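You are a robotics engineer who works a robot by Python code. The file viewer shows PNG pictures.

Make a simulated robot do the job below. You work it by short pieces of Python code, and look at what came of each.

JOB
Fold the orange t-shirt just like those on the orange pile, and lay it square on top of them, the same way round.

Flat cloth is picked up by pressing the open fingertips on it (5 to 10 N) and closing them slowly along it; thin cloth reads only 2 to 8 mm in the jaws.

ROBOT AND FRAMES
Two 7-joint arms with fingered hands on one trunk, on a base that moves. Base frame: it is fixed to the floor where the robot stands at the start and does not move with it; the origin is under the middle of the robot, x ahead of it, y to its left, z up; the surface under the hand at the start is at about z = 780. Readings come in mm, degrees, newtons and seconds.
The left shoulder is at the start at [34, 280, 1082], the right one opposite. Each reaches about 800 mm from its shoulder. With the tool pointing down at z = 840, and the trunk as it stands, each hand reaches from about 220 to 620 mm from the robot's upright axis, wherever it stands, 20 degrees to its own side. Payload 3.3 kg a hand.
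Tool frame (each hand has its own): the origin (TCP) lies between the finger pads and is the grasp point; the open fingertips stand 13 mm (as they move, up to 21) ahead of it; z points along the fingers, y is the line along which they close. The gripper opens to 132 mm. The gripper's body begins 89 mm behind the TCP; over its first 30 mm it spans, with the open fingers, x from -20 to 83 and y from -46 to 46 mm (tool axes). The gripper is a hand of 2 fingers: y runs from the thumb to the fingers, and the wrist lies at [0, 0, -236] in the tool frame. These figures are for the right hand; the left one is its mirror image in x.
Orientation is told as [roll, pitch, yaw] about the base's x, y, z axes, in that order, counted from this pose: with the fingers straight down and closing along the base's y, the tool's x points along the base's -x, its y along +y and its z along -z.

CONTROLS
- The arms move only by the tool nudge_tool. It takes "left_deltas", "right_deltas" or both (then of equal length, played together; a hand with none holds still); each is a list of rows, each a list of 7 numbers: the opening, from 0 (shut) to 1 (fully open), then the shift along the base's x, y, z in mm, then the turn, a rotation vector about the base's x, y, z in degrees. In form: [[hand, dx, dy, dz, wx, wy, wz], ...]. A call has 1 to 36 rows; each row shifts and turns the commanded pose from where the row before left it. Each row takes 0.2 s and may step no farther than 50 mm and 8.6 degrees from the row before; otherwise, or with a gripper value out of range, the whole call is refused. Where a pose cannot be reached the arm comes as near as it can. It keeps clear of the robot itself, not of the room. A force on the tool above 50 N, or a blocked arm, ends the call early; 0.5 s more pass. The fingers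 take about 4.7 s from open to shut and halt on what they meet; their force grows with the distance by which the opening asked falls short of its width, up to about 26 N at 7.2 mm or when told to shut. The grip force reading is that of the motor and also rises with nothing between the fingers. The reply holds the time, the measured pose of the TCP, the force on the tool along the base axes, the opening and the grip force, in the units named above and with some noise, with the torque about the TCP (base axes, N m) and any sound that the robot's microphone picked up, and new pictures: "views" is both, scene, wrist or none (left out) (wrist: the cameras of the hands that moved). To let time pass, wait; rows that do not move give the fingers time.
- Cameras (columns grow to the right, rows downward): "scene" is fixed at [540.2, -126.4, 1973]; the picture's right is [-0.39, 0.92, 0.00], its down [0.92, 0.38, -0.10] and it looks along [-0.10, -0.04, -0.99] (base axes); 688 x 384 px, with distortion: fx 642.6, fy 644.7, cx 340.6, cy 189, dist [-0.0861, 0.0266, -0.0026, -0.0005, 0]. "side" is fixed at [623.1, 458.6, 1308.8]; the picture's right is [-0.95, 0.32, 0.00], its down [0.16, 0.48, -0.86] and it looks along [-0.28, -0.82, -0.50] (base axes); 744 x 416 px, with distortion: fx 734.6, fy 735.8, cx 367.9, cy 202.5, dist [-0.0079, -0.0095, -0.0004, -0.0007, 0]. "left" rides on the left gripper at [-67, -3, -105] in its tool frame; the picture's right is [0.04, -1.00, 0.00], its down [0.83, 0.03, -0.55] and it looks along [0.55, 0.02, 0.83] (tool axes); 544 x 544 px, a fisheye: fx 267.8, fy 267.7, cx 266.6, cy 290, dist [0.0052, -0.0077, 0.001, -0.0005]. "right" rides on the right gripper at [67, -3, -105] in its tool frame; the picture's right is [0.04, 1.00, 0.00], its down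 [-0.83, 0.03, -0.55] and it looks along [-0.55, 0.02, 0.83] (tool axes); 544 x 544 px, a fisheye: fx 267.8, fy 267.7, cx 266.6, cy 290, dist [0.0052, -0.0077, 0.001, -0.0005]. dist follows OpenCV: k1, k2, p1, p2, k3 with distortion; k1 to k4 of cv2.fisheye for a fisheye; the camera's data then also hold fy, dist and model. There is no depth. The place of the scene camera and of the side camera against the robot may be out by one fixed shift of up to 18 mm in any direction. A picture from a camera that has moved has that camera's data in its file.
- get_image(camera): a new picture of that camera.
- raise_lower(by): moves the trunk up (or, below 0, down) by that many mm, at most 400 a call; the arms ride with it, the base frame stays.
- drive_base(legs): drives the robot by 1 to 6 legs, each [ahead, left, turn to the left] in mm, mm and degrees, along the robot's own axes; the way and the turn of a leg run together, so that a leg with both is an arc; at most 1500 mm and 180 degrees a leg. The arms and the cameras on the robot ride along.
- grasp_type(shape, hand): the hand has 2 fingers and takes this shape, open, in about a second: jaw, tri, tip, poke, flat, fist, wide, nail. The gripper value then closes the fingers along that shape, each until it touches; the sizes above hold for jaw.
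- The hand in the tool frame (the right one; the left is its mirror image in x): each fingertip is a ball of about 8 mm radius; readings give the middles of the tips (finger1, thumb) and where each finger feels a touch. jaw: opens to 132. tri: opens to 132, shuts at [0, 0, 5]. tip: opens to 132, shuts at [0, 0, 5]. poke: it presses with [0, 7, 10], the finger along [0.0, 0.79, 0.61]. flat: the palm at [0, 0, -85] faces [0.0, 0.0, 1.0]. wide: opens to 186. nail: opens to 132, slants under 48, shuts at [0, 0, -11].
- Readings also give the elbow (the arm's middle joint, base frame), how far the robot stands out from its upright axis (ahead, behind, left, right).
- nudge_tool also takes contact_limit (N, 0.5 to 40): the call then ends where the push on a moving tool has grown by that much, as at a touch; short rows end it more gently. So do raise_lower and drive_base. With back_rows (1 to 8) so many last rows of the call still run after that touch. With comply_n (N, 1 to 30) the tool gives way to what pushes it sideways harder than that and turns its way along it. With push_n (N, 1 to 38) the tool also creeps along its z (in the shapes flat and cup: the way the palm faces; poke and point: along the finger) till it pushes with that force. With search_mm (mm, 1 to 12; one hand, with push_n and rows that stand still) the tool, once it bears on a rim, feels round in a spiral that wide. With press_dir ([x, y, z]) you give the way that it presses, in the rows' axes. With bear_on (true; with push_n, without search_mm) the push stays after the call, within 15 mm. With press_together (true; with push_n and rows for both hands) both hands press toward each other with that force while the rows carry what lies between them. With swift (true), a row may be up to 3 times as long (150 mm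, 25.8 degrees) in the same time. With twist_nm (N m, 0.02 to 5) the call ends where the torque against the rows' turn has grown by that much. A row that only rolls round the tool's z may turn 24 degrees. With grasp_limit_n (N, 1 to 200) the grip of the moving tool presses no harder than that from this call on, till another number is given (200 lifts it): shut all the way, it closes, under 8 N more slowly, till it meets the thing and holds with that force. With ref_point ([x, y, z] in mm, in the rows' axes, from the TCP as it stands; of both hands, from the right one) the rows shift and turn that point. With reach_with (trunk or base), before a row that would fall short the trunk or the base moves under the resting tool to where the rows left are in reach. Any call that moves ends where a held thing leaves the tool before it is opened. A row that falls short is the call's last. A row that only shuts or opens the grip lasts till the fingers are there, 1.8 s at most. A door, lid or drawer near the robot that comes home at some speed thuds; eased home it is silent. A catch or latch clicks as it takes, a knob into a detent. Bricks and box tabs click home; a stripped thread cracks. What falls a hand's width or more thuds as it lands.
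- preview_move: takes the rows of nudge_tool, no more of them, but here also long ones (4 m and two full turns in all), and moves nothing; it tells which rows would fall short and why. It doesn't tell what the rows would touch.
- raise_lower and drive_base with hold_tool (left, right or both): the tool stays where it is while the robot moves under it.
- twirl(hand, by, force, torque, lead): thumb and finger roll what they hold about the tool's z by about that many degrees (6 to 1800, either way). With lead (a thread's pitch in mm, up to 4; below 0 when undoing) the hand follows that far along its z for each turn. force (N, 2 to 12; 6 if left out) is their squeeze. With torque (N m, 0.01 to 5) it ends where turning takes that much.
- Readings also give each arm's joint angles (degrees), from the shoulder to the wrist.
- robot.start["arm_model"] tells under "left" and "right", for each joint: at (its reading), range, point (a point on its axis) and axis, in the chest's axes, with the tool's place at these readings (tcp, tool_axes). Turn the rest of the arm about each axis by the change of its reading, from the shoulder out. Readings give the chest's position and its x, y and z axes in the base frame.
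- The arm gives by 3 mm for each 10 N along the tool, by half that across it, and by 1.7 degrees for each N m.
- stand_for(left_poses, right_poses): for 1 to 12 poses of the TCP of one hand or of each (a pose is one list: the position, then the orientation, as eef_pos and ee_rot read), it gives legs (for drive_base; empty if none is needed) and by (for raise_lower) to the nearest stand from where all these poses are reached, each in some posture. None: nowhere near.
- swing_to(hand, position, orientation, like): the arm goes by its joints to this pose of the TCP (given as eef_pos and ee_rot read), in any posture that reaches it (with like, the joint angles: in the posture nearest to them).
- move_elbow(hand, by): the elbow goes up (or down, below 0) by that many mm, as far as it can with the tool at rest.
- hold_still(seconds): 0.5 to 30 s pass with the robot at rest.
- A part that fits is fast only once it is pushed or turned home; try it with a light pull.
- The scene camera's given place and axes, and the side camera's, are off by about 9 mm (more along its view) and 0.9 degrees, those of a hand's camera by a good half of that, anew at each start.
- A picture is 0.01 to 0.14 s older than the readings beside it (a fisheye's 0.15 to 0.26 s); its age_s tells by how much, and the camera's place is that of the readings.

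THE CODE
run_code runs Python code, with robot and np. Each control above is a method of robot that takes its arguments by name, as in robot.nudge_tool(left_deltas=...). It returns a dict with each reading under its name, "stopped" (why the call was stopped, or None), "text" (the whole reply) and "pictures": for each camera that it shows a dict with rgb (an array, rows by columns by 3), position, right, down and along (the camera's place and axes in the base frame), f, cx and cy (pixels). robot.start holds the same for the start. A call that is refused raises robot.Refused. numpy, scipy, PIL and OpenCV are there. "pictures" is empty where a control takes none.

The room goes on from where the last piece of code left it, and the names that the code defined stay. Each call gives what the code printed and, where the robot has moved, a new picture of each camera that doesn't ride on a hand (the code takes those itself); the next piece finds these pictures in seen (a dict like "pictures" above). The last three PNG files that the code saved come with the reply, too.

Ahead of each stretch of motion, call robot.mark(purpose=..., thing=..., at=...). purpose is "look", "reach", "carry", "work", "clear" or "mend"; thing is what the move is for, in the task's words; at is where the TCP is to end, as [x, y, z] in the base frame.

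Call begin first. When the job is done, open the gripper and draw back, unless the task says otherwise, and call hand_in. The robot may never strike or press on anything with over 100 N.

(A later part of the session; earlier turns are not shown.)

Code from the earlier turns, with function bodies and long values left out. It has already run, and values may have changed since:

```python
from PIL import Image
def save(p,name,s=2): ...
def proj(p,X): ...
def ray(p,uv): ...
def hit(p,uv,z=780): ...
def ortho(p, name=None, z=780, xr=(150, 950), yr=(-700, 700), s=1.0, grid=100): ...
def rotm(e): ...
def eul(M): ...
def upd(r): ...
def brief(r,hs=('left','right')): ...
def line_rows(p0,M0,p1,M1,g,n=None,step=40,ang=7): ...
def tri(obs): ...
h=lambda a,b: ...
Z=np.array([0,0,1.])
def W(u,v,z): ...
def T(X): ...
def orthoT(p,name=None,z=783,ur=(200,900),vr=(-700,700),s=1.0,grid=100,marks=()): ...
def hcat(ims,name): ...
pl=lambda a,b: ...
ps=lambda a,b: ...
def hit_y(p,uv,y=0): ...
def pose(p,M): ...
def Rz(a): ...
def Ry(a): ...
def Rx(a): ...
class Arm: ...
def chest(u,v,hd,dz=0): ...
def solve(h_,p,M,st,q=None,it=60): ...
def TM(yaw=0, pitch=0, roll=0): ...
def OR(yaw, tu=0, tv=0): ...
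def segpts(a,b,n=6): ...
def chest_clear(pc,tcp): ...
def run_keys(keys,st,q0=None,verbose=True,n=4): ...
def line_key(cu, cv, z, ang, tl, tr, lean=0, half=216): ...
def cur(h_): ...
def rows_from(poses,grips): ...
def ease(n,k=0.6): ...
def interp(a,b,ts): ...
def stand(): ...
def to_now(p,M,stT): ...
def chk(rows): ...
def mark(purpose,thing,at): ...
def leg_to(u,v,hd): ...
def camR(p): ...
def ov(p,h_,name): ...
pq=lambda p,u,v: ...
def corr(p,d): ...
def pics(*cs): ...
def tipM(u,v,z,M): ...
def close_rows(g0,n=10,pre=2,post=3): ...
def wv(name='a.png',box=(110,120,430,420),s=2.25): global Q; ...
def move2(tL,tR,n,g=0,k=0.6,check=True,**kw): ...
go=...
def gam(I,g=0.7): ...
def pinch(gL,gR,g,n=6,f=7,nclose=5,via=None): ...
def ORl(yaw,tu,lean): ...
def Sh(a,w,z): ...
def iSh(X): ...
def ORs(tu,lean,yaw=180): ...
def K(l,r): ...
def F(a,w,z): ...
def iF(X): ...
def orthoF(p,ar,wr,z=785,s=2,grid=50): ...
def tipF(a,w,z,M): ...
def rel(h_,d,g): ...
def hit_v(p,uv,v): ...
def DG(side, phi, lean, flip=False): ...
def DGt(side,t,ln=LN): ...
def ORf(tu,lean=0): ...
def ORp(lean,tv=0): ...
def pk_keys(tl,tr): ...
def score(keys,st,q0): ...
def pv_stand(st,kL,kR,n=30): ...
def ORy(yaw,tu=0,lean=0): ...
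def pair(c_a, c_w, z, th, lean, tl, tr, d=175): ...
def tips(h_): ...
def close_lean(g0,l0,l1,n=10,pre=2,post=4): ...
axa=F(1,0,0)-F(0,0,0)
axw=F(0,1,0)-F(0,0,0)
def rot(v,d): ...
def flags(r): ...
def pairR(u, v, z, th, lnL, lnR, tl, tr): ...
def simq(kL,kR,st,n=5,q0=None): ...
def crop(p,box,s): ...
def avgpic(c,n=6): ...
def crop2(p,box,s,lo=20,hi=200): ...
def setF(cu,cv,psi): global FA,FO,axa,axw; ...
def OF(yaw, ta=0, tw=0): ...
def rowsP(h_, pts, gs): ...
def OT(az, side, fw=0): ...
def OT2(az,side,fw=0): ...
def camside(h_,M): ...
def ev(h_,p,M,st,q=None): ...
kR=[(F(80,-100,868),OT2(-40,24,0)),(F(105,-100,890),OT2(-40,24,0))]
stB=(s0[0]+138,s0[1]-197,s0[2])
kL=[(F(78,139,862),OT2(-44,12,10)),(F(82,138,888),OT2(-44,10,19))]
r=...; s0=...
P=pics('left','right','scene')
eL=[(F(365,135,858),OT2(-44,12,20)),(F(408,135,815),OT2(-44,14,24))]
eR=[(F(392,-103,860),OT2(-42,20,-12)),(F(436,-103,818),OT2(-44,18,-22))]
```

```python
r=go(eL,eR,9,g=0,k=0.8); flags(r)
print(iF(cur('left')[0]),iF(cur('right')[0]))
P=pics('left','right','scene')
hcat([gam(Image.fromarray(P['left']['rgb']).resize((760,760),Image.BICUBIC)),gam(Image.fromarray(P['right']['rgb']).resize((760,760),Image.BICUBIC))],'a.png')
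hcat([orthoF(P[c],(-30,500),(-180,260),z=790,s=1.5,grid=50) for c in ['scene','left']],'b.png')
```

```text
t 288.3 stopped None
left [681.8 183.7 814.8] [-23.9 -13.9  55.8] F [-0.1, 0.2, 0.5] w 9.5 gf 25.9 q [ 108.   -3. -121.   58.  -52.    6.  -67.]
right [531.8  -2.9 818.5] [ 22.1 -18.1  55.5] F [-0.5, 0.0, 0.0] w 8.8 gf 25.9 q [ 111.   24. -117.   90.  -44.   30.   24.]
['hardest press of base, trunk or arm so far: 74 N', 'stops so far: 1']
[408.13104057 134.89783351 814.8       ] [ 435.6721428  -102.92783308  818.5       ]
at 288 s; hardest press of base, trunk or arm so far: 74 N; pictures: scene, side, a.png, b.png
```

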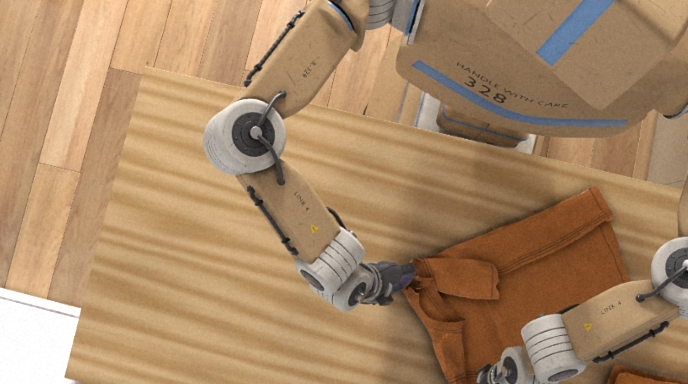

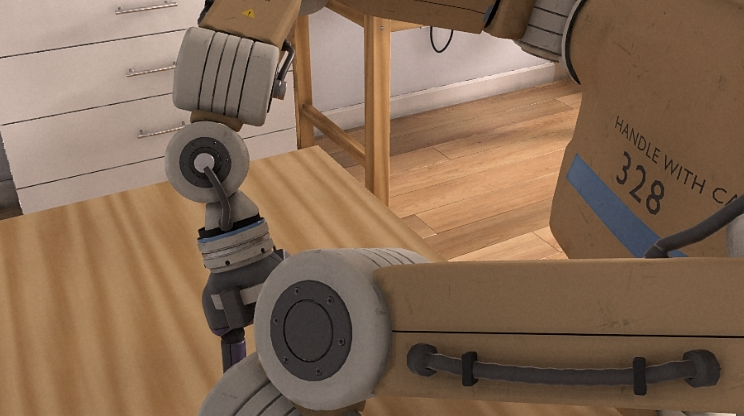

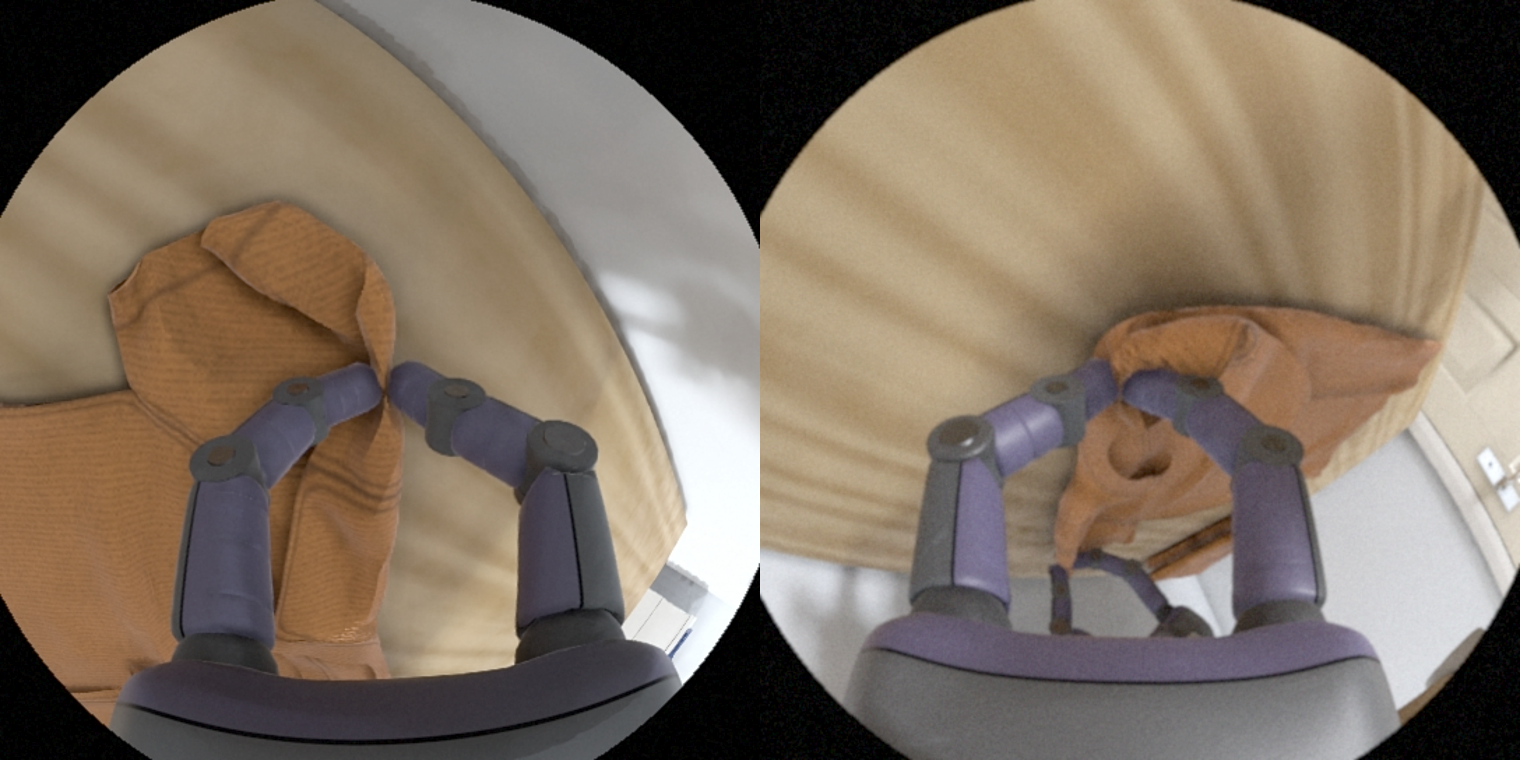

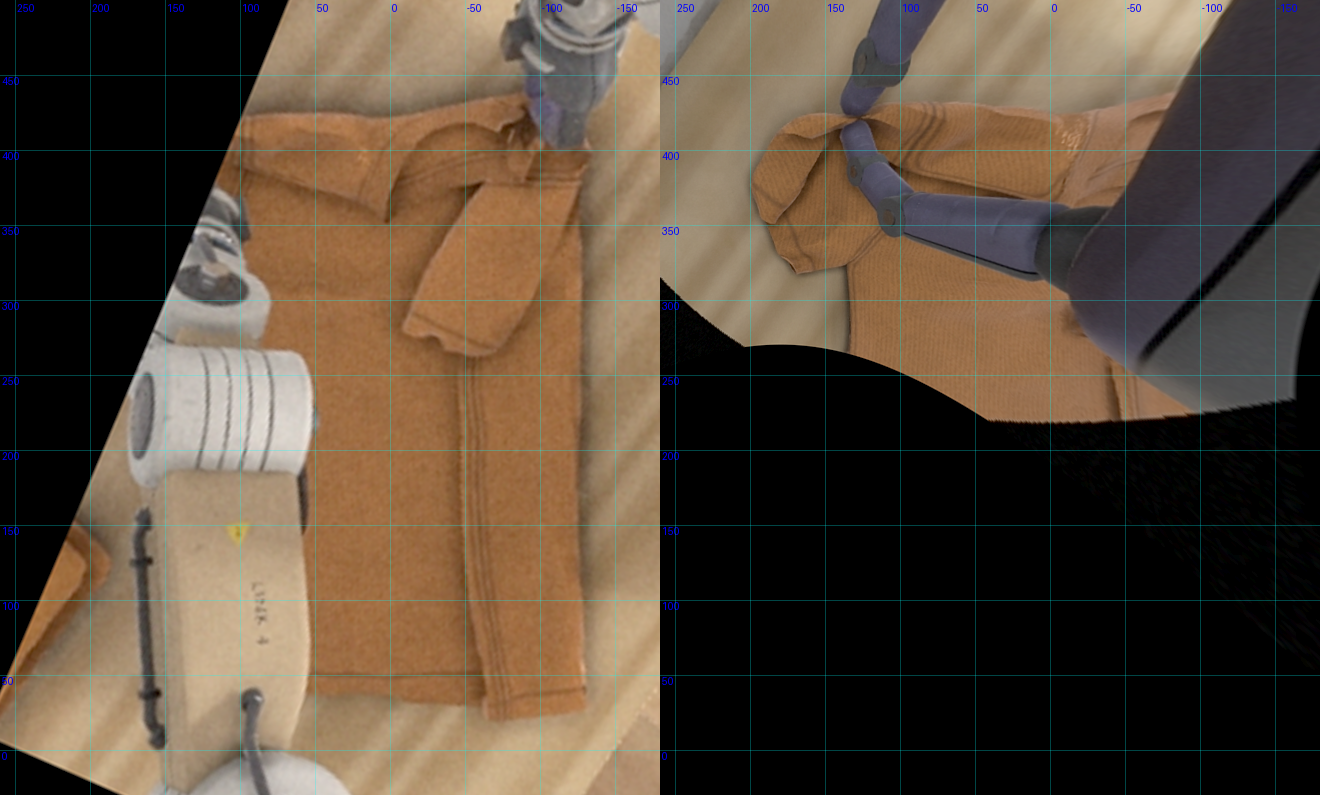

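```python
pL,ML=cur('left'); pR,MR=cur('right')
mark('mend','orange t-shirt',F(350,60,870))
M1=OT2(-125,30,8); M2=OT2(-44,20,-8)
print(camside('left',M1),T(M1[:,2]).round(2))
ptsL=[(409,135,811,0.06),(410,135,809,0.12),(411,135,810,0.18),(411,135,814,0.22),(410,134,826,0.26),(406,130,842,0.3),(398,122,856,0.34),(388,111,866,0.38),(377,99,871,0.42),(366,87,872,0.45),(357,77,872,0.45),(351,69,871,0.45),(348,65,870,0.45),(347,63,870,0.45),(347,63,870,0.45)]
tsL=[0,0,0,0,0.03,0.11,0.21,0.31,0.41,0.51,0.61,0.71,0.81,0.91,1]
ptsR=[(437,-103,815,0.06),(438,-103,813,0.12),(440,-103,814,0.18),(441,-103,818,0.22),(441,-103,829,0.22),(438,-103,844,0.22),(432,-103,857,0.22),(424,-103,866,0.22),(415,-103,871,0.22),(406,-103,872,0.22),(398,-103,872,0.22),(392,-103,871,0.22),(388,-103,870,0.22),(386,-103,870,0.22),(385,-103,870,0.22)]
MsL=[m for p,m in interp((pL,ML),(pL,M1),tsL)]; MsR=[m for p,m in interp((pR,MR),(pR,M2),tsL)]
a={'left_deltas':rowsP('left',[(F(x,y,z),m) for (x,y,z,g),m in zip(ptsL,MsL)],[g for x,y,z,g in ptsL]),'right_deltas':rowsP('right',[(F(x,y,z),m) for (x,y,z,g),m in zip(ptsR,MsR)],[g for x,y,z,g in ptsR])}
print(chk(a['left_deltas']))
simq([(F(347,63,870),M1),(F(350,63,800),M1),(F(480,63,800),OT2(-125,38,8))],[(F(385,-103,870),M2)],stand())
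pv=robot.preview_move(**a)['text']; print(pv.split('\n')[0])
```

```text
[ 0.71 -0.5   0.5 ] [ 0.33 -0.4  -0.86]
max step 18.0 mm 7.8 deg
l 1 [ 121.   19. -121.   96.  -38.    7. -132.] 0 0 elb [ 406.  361. 1195.]
l 2 [ 109.   19. -119.   93.  -37.   -2. -139.] 0 0 elb [ 424.  359. 1139.]
l 3 [ 100.   -1. -117.   60.  -32.    3. -144.] 0 0 elb [ 432.  257. 1098.]
r 1 [ 121.   18. -110.  108.  -51.   13.   45.] 0 0 elb [ 376. -338. 1200.]
every row is in reach
at 288 s; hardest press of base, trunk or arm so far: 74 N; pictures: scene, side
```

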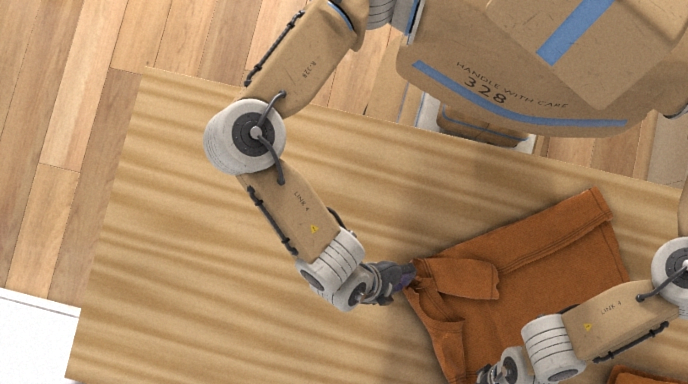

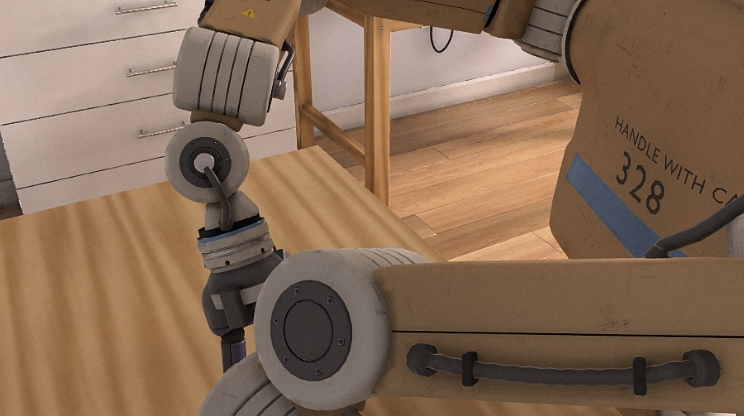

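```python
M1=OT2(-130,32,0)
MsL=[m for p,m in interp((pL,ML),(pL,M1),tsL)]
a['left_deltas']=rowsP('left',[(F(x,y,z),m) for (x,y,z,g),m in zip(ptsL,MsL)],[g for x,y,z,g in ptsL]); print(chk(a['left_deltas']))
pv=robot.preview_move(**a)['text']; print(pv.split('\n')[0])
if 'every row' in pv:
    r=upd(robot.nudge_tool(**a)); brief(r); flags(r)
P=pics('left','right','scene')
hcat([gam(Image.fromarray(P['left']['rgb']).resize((760,760),Image.BICUBIC)),gam(Image.fromarray(P['right']['rgb']).resize((760,760),Image.BICUBIC))],'a.png')
hcat([orthoF(P[c],(230,500),(-170,240),z=790,s=2,grid=50) for c in ['left','right']],'b.png')
```

```text
max step 18.0 mm 8.1 deg
every row is in reach
t 292.5 stopped None
left [588.2 176.4 870.1] [  0.2 -32.  -30.8] F [0.3, 0.2, 0.4] w 59.3 gf 0.0 q [ 125.   16. -125.  101.  -37.    0. -130.]
right [496.8  33.6 869.9] [  8.  -19.7  56. ] F [0.0, 0.4, 0.0] w 28.1 gf 0.0 q [ 122.   18. -111.  108.  -50.   14.   45.]
['hardest press of base, trunk or arm so far: 74 N', 'stops so far: 1']
at 292 s; hardest press of base, trunk or arm so far: 74 N; pictures: scene, side, a.png, b.png
```

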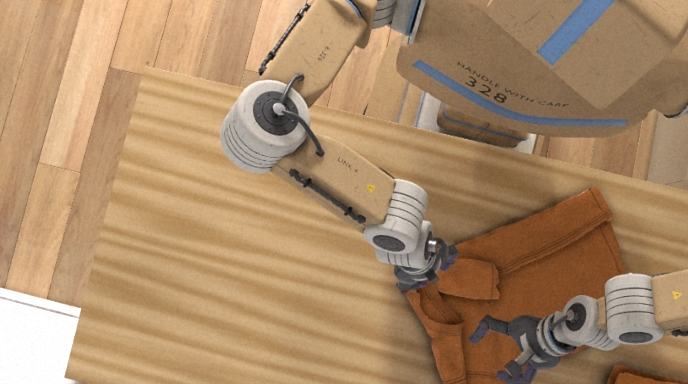

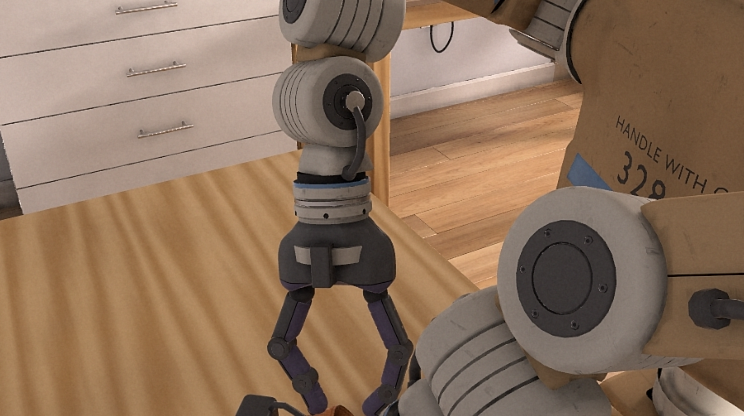

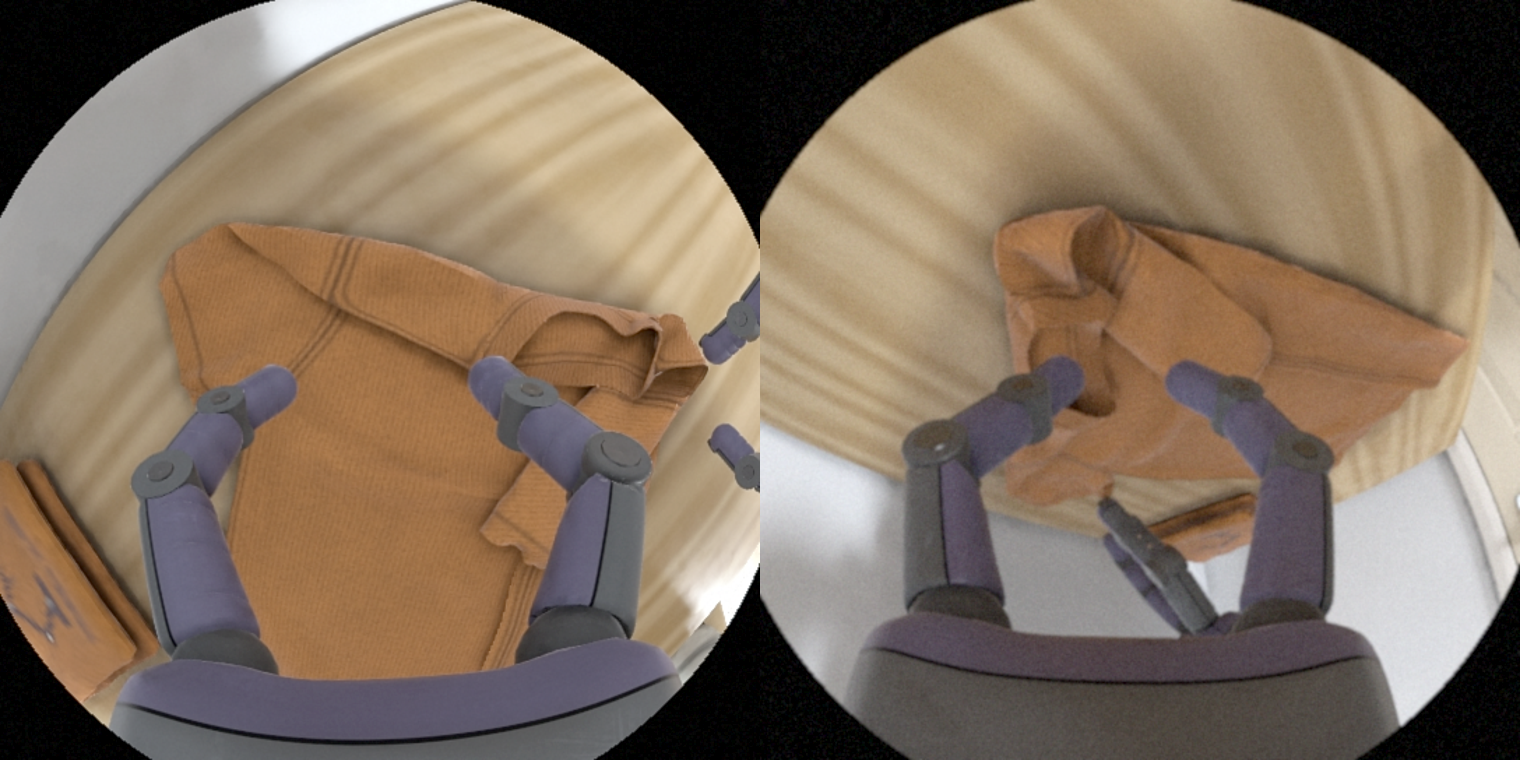

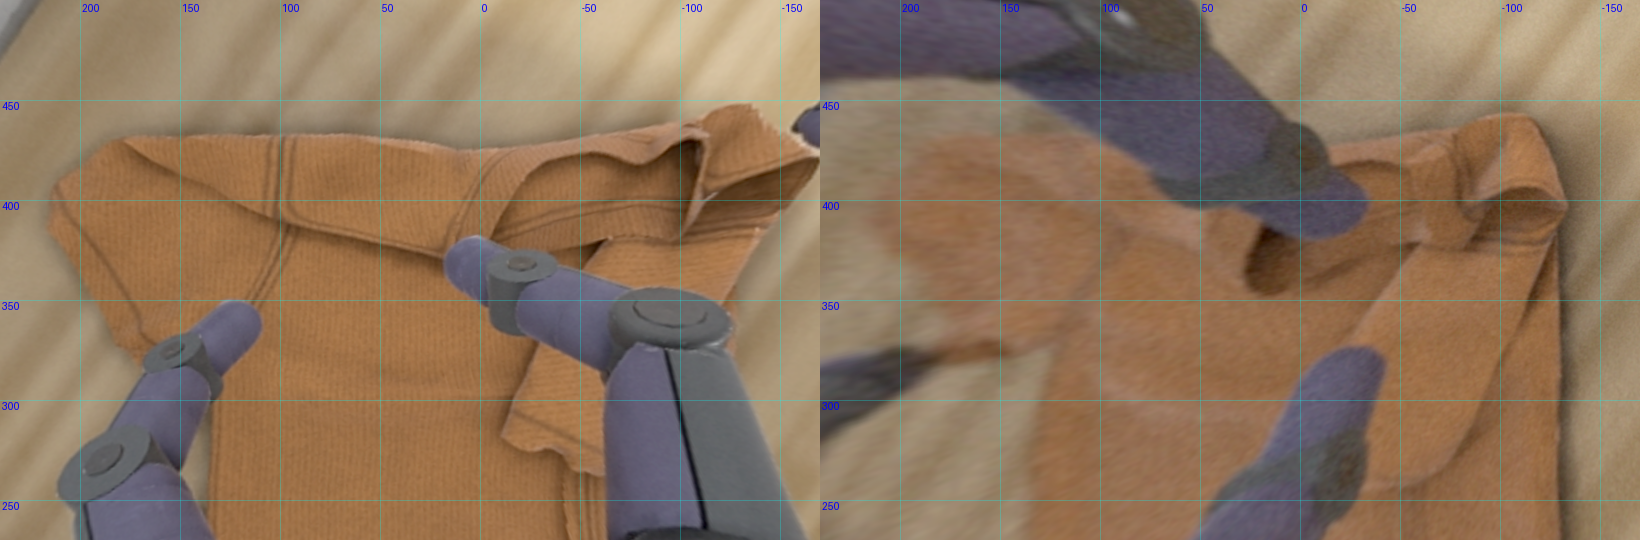

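```python
Ma=OT2(-140,30,0); Mb=OT2(-138,38,0); Mr=OT2(-48,18,0)
kL=[tipF(335,52,812,Ma),tipF(345,52,794.5,Ma),tipF(400,52,794.5,Ma),tipF(455,52,795,Mb),tipF(492,52,797,Mb),tipF(495,56,835,Mb)]
kR=[tipF(348,-100,825,Mr),tipF(356,-100,806,Mr),tipF(400,-100,804,Mr),tipF(445,-101,801,Mr),tipF(478,-102,801,Mr),tipF(482,-104,840,Mr)]
simq(kL,kR,stand(),n=2)
mark('mend','orange t-shirt',kL[-2][0])
r=go(kL,kR,20,g=(0.45,0.15),s=[0,0.2,0.3,0.5,0.7,0.85,1],k=0.3); flags(r)
P=pics('left','right','scene')
hcat([gam(Image.fromarray(P['left']['rgb']).resize((760,760),Image.BICUBIC)),gam(Image.fromarray(P['right']['rgb']).resize((760,760),Image.BICUBIC))],'a.png')
hcat([orthoF(P[c],(230,540),(-170,240),z=790,s=1.6,grid=50) for c in ['left','right','scene']],'b.png')
```

```text
l 1 [ 115.   20. -123.  100.  -36.   -1. -146.] 0 0 elb [ 416.  363. 1167.]
l 2 [ 111.   18. -122.   97.  -37.   -3. -148.] 0 0 elb [ 423.  356. 1149.]
l 3 [ 108.    8. -121.   81.  -36.    4. -149.] 0 0 elb [ 430.  304. 1139.]
l 4 [ 104.    3. -121.   73.  -30.   -1. -149.] 0 0 elb [ 433.  279. 1118.]
l 5 [ 102.   -5. -122.   59.  -30.    6. -150.] 0 0 elb [ 429.  239. 1105.]
l 6 [ 106.   -5. -120.   59.  -33.   10. -149.] 0 0 elb [ 426.  239. 1128.]
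r 1 [ 119.    4. -112.  110.  -54.    2.   62.] 0 0 elb [ 389. -267. 1198.]
r 2 [ 117.    5. -114.  109.  -53.   -1.   60.] 0 0 elb [ 394. -271. 1185.]
r 3 [ 116.   11. -116.  108.  -52.    0.   52.] 0 0 elb [ 392. -304. 1181.]
r 4 [ 116.   17. -118.  105.  -50.    2.   44.] 0 0 elb [ 388. -333. 1175.]
r 5 [ 115.   21. -119.  102.  -51.    4.   37.] 0 0 elb [ 383. -353. 1169.]
r 6 [ 120.   22. -117.  103.  -54.    9.   38.] 0 0 elb [ 373. -359. 1192.]
t 297.7 stopped None
left [683.7  68.7 839.6] [ -0.1 -37.9 -38.3] F [0.3, 0.1, 0.4] w 59.3 gf 0.0 q [ 108.   -4. -122.   61.  -31.   10. -146.]
right [561.9 -37.7 844.8] [  0.  -18.1  51.4] F [0.0, 0.2, -0.2] w 19.4 gf 0.1 q [ 122.   22. -120.  104.  -51.   10.   39.]
['hardest press of base, trunk or arm so far: 74 N', 'stops so far: 1']
at 298 s; hardest press of base, trunk or arm so far: 74 N; pictures: scene, side, a.png, b.png
```

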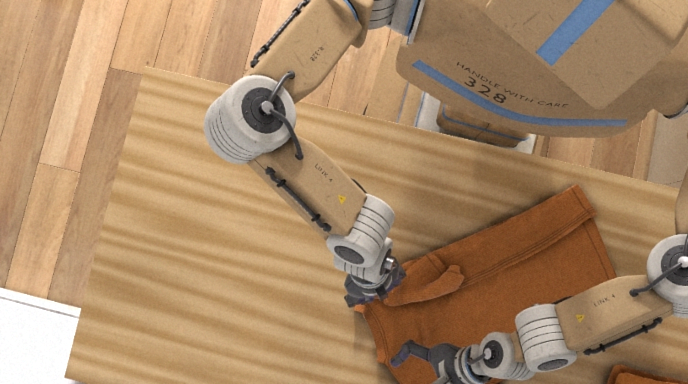

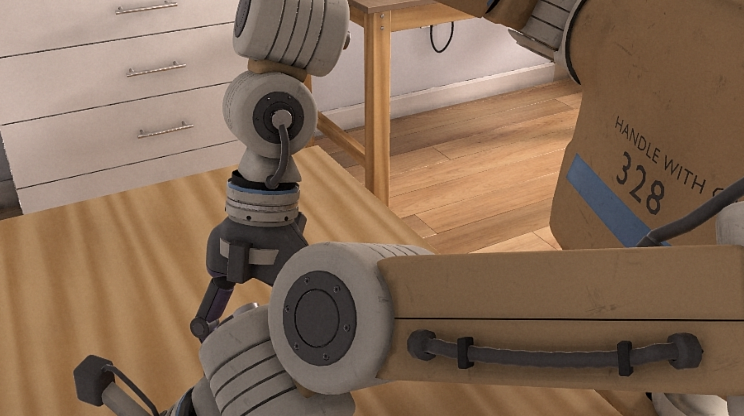

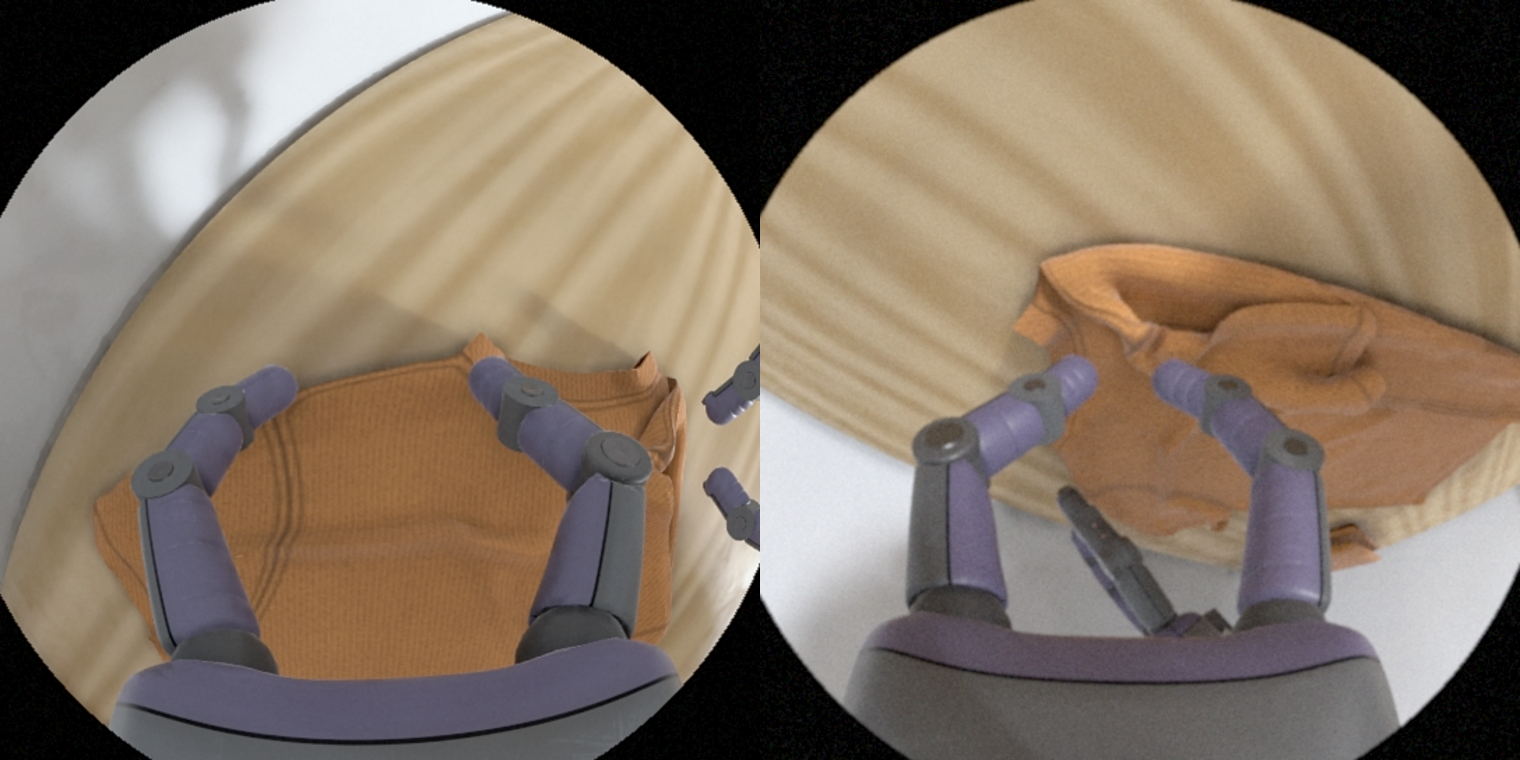

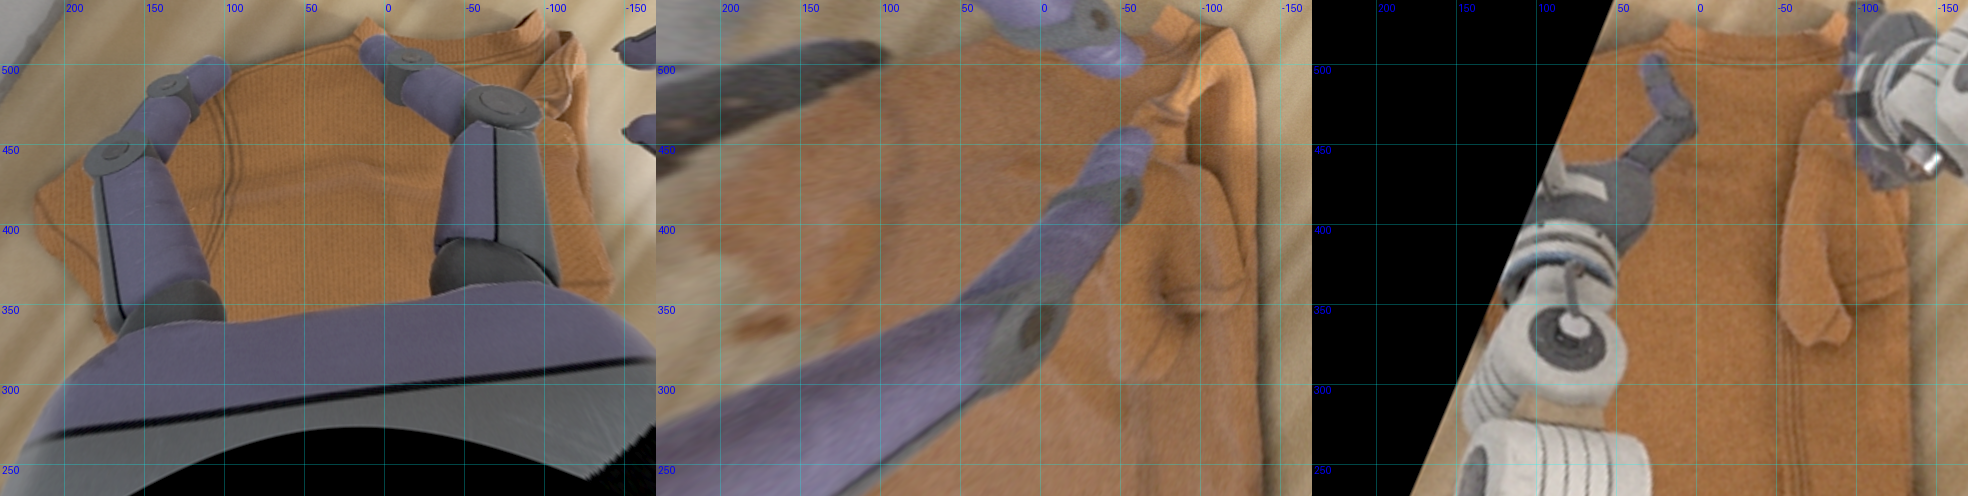

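```python
stC=(97,22,19)
hL=tipF(62,122,880,OT2(-115,0,0)); hLn=to_now(*hL,stC); print(T(hLn[0]),iF(hLn[0]))
hR=tipF(338,-73,845,OT2(5,8,0))
q,e,el=ev('left',*tipF(62,122,792,OT2(-115,0,0)),stC); print('hem',q.round(),e,el.round())
q,e,el=ev('left',*tipF(62,5,805,OT2(-125,0,-40)),stC); print('hem end',q.round(),e,el.round())
q,e,el=ev('right',*tipF(425,200,792,OT2(-25,35,0)),stC); print('cuff',q.round(),e,el.round())
q,e,el=ev('right',*tipF(425,-85,815,OT2(-60,40,0)),stC); print('cuff end',q.round(),e,el.round())
kL=[(F(440,70,880),OT2(-138,28,0)),hLn]; kR=[(F(440,-95,868),OT2(-32,15,0)),hR]
simq(kL,kR,stand())
mark('mend','orange t-shirt',F(338,-73,800))
r=go(kL,kR,12,g=(0.2,0.33),k=0.6); flags(r)
P=pics('left','right','scene')
hcat([gam(Image.fromarray(P['left']['rgb']).resize((760,760),Image.BICUBIC)),gam(Image.fromarray(P['right']['rgb']).resize((760,760),Image.BICUBIC))],'a.png')
hcat([orthoF(P[c],(260,540),(-170,40),z=800,s=2.6,grid=25) for c in ['left','right','scene']],'b.png')
```

```text
[584.10792773 176.68663658 885.        ] [250.49959776 100.26945396 885.        ]
hem [ 115.    7. -130.   74.  -59.   30. -156.] 1.872661604345414e-13 [ 299.  399. 1169.]
hem end [ 121.  -21. -121.  118.  -82.   -2. -101.] 5.27055458422065 [ 308.  256. 1188.]
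cuff [  97.   12. -119.   42.  -34.   26.    3.] 3.9742580594301174e-13 [ 508. -174. 1085.]
cuff end [ 128.   27. -145.  142.  -39.  -44.   84.] 31.30231076116123 [ 481. -269. 1212.]
l 1 [ 116.   -3. -121.   61.  -43.   23. -148.] 0 0 elb [ 416.  250. 1174.]
l 2 [ 127.    5. -133.   73.  -61.   43. -157.] 0 0 elb [ 398.  292. 1225.]
r 1 [ 124.   15. -117.   98.  -53.   20.   26.] 0 0 elb [ 374. -322. 1213.]
r 2 [ 122.   -7. -117.   83.  -54.   32.   -2.] 0 0 elb [ 381. -212. 1205.]
t 301.4 stopped None
left [546.4 272.2 884.2] [ -0.2  -0.3 -36.9] F [0.3, 0.2, 0.1] w 26.5 gf 0.1 q [ 129.    5. -135.   76.  -58.   43. -155.]
right [485.  87. 850.] [  0.   -8.2 104.5] F [0.1, -0.3, -0.2] w 42.8 gf 0.1 q [ 124.   -7. -120.   84.  -50.   33.    0.]
['hardest press of base, trunk or arm so far: 74 N', 'stops so far: 1']
at 301 s; hardest press of base, trunk or arm so far: 74 N; pictures: scene, side, a.png, b.png
```

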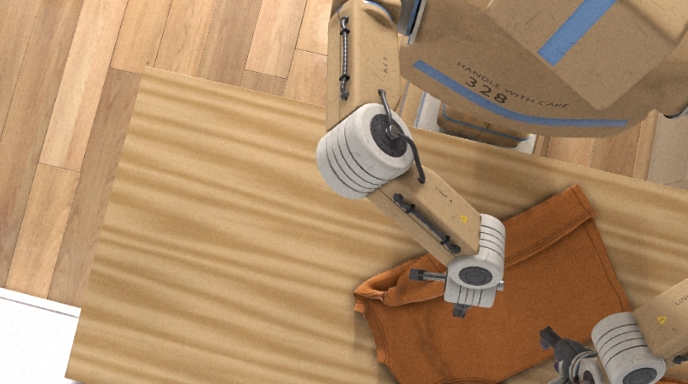

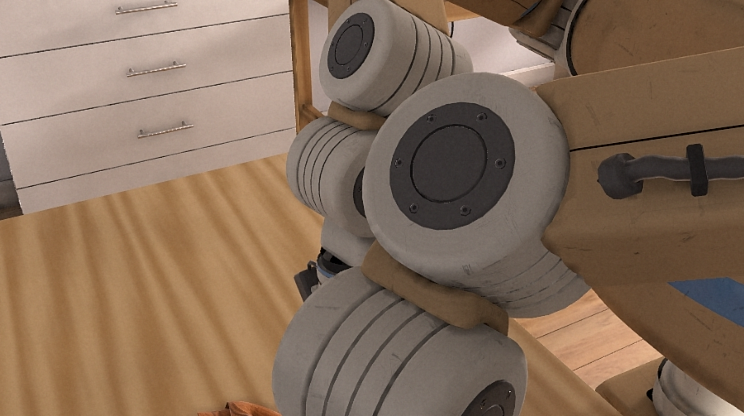

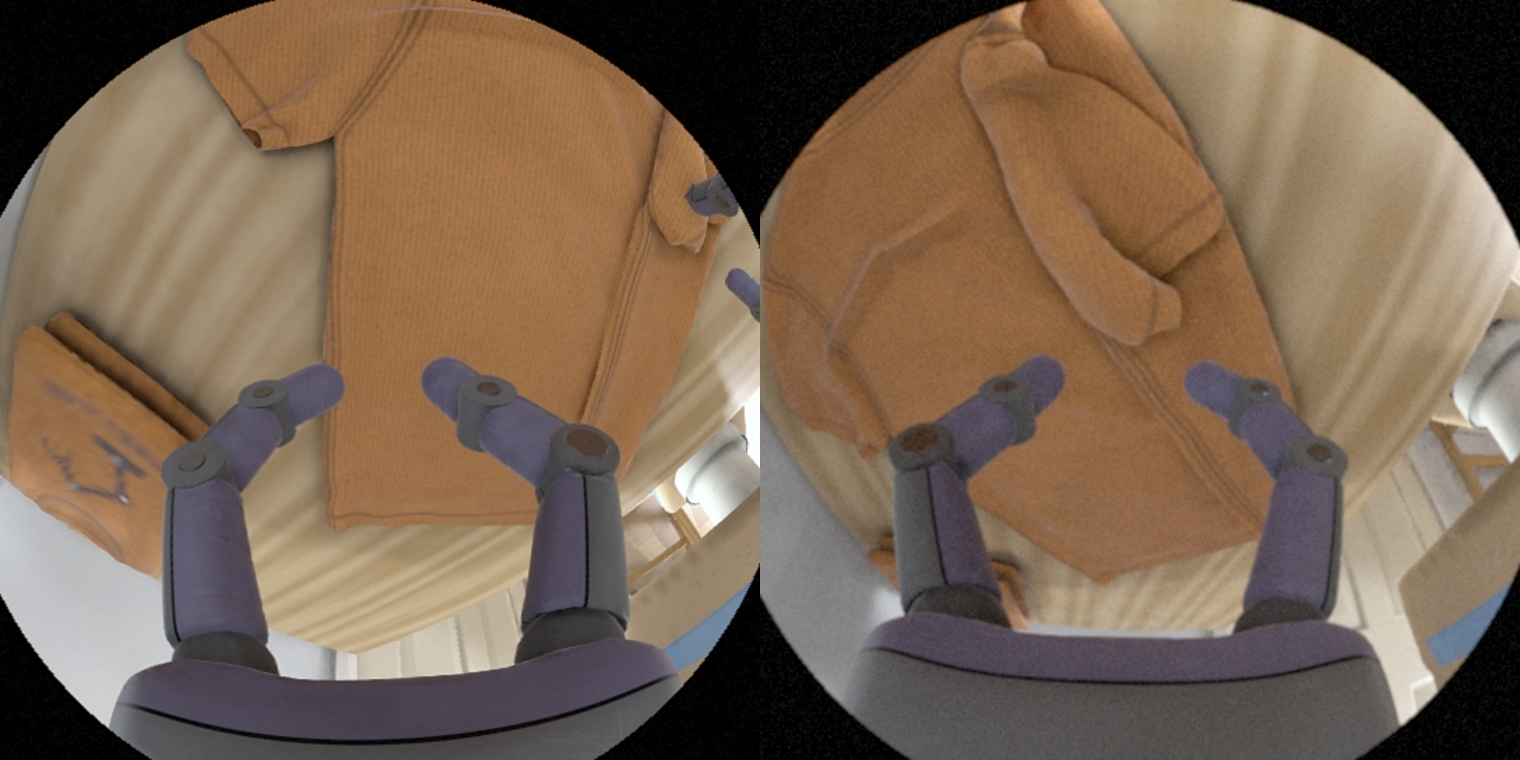

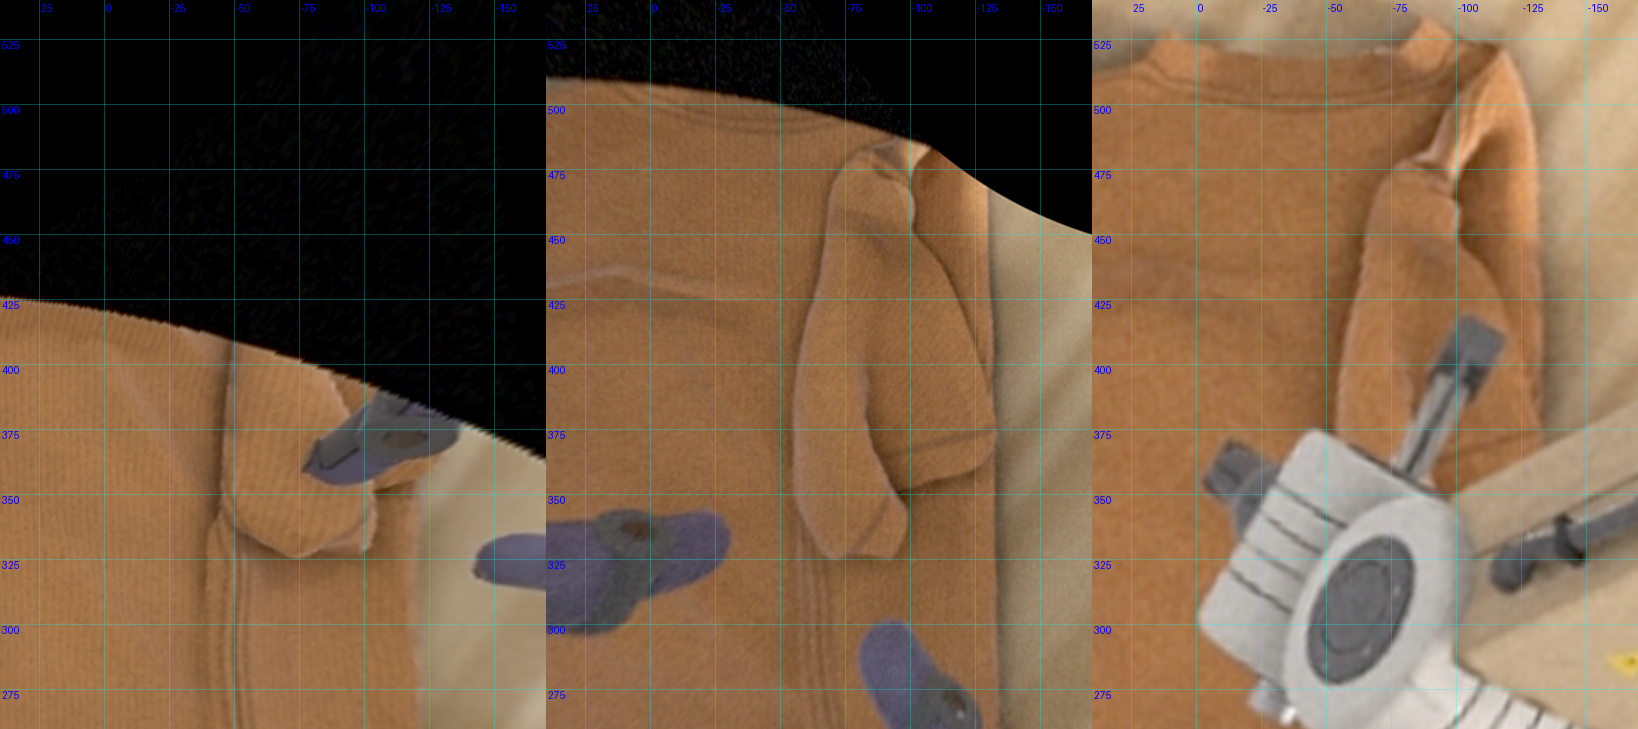

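```python
gR=tipF(382,-107,806,OT2(-12,8,0))
mark('mend','orange t-shirt',gR[0])
r=go(None,[tipF(372,-100,832,OT2(-8,8,0)),gR],7,g=0.205,k=0.8)
r=upd(robot.nudge_tool(right_deltas=close_rows(0.205,4,pre=5,post=3),push_n=4,press_dir=[0,0,-1])); brief(r,('right',)); flags(r); print(tips('right'))
pR,MR=cur('right')
if r['right_grip_width']>3:
    r=go(None,[(pR+2*axw+14*Z,MR),(pR+16*axw+3*axa+36*Z,OT2(-12,12,0))],5,g=0,k=0.8); flags(r)
P=pics('left','right','scene')
hcat([gam(Image.fromarray(P['right']['rgb']).resize((800,800),Image.BICUBIC)),orthoF(P['scene'],(260,540),(-170,40),z=795,s=2.8,grid=25)],'a.png')
```

```text
t 303.4 stopped None
left [547.  271.9 885. ] [ -0.2  -0.3 -36.9] F [0.1, 0.1, 0.1] w 26.5 gf 0.1 q [ 129.    5. -135.   75.  -58.   43. -155.]
right [490.9  31.3 810.8] [-0.3 -8.2 87.8] F [0.3, 0.2, 0.4] w 27.4 gf 0.0 q [ 120.    3. -121.   97.  -49.   20.   16.]
t 308.3 stopped None
right [491.5  31.2 800.1] [-0.1 -8.  87.7] F [0.8, 0.0, 2.9] w 0.0 gf 26.2 q [ 119.    3. -122.   96.  -49.   19.   15.]
['hardest press of base, trunk or arm so far: 74 N', 'stops so far: 1']
[array([ 379.3, -110.1,  794.2]), array([ 386.5, -103.6,  795.5])]
at 308 s; hardest press of base, trunk or arm so far: 74 N; pictures: scene, side, a.png
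```

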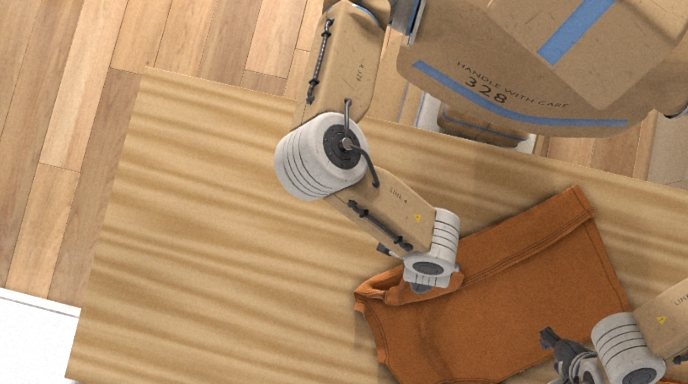

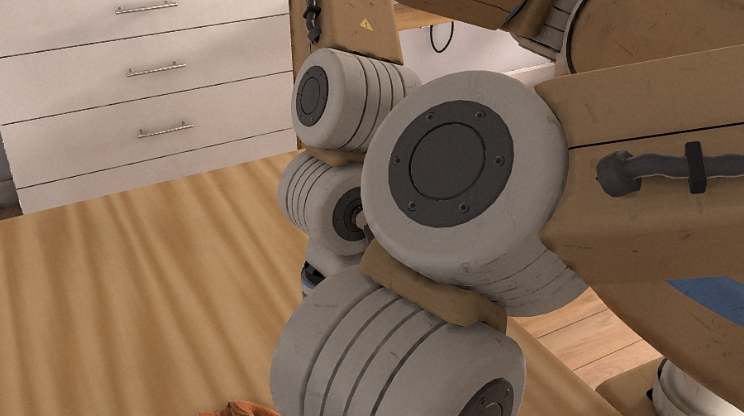

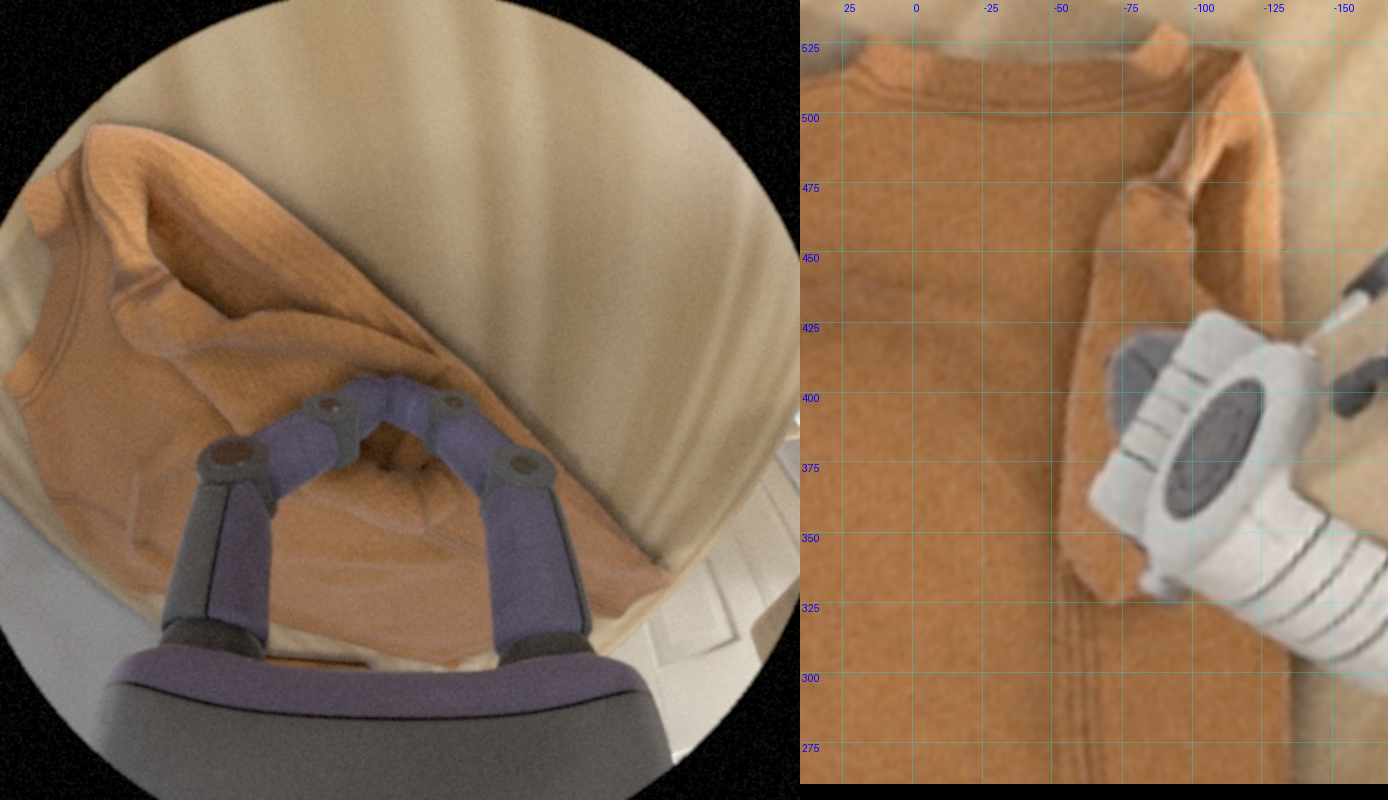

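```python
pR,MR=cur('right')
pts=[(pR+6*Z,MR),(pR+15*Z,MR),(pR+24*Z,MR),(pR+30*Z,MR),(pR+32*Z,MR)]
a={'right_deltas':rowsP('right',pts,[0,0,0,0,0])}
r=upd(robot.nudge_tool(**a)); brief(r,('right',)); flags(r)
P=pics('left','right','scene')
hcat([gam(Image.fromarray(P['right']['rgb']).resize((800,800),Image.BICUBIC)),orthoF(P['right'],(260,540),(-170,40),z=797,s=2.8,grid=25)],'a.png')
```

```text
t 310.4 stopped None
right [491.5  31.  830.3] [ 0.  -8.  87.7] F [0.1, 0.2, -0.2] w 0.0 gf 3.2 q [ 123.    4. -119.   96.  -51.   23.   15.]
['hardest press of base, trunk or arm so far: 74 N', 'stops so far: 1']
at 310 s; hardest press of base, trunk or arm so far: 74 N; pictures: scene, side, a.png
```

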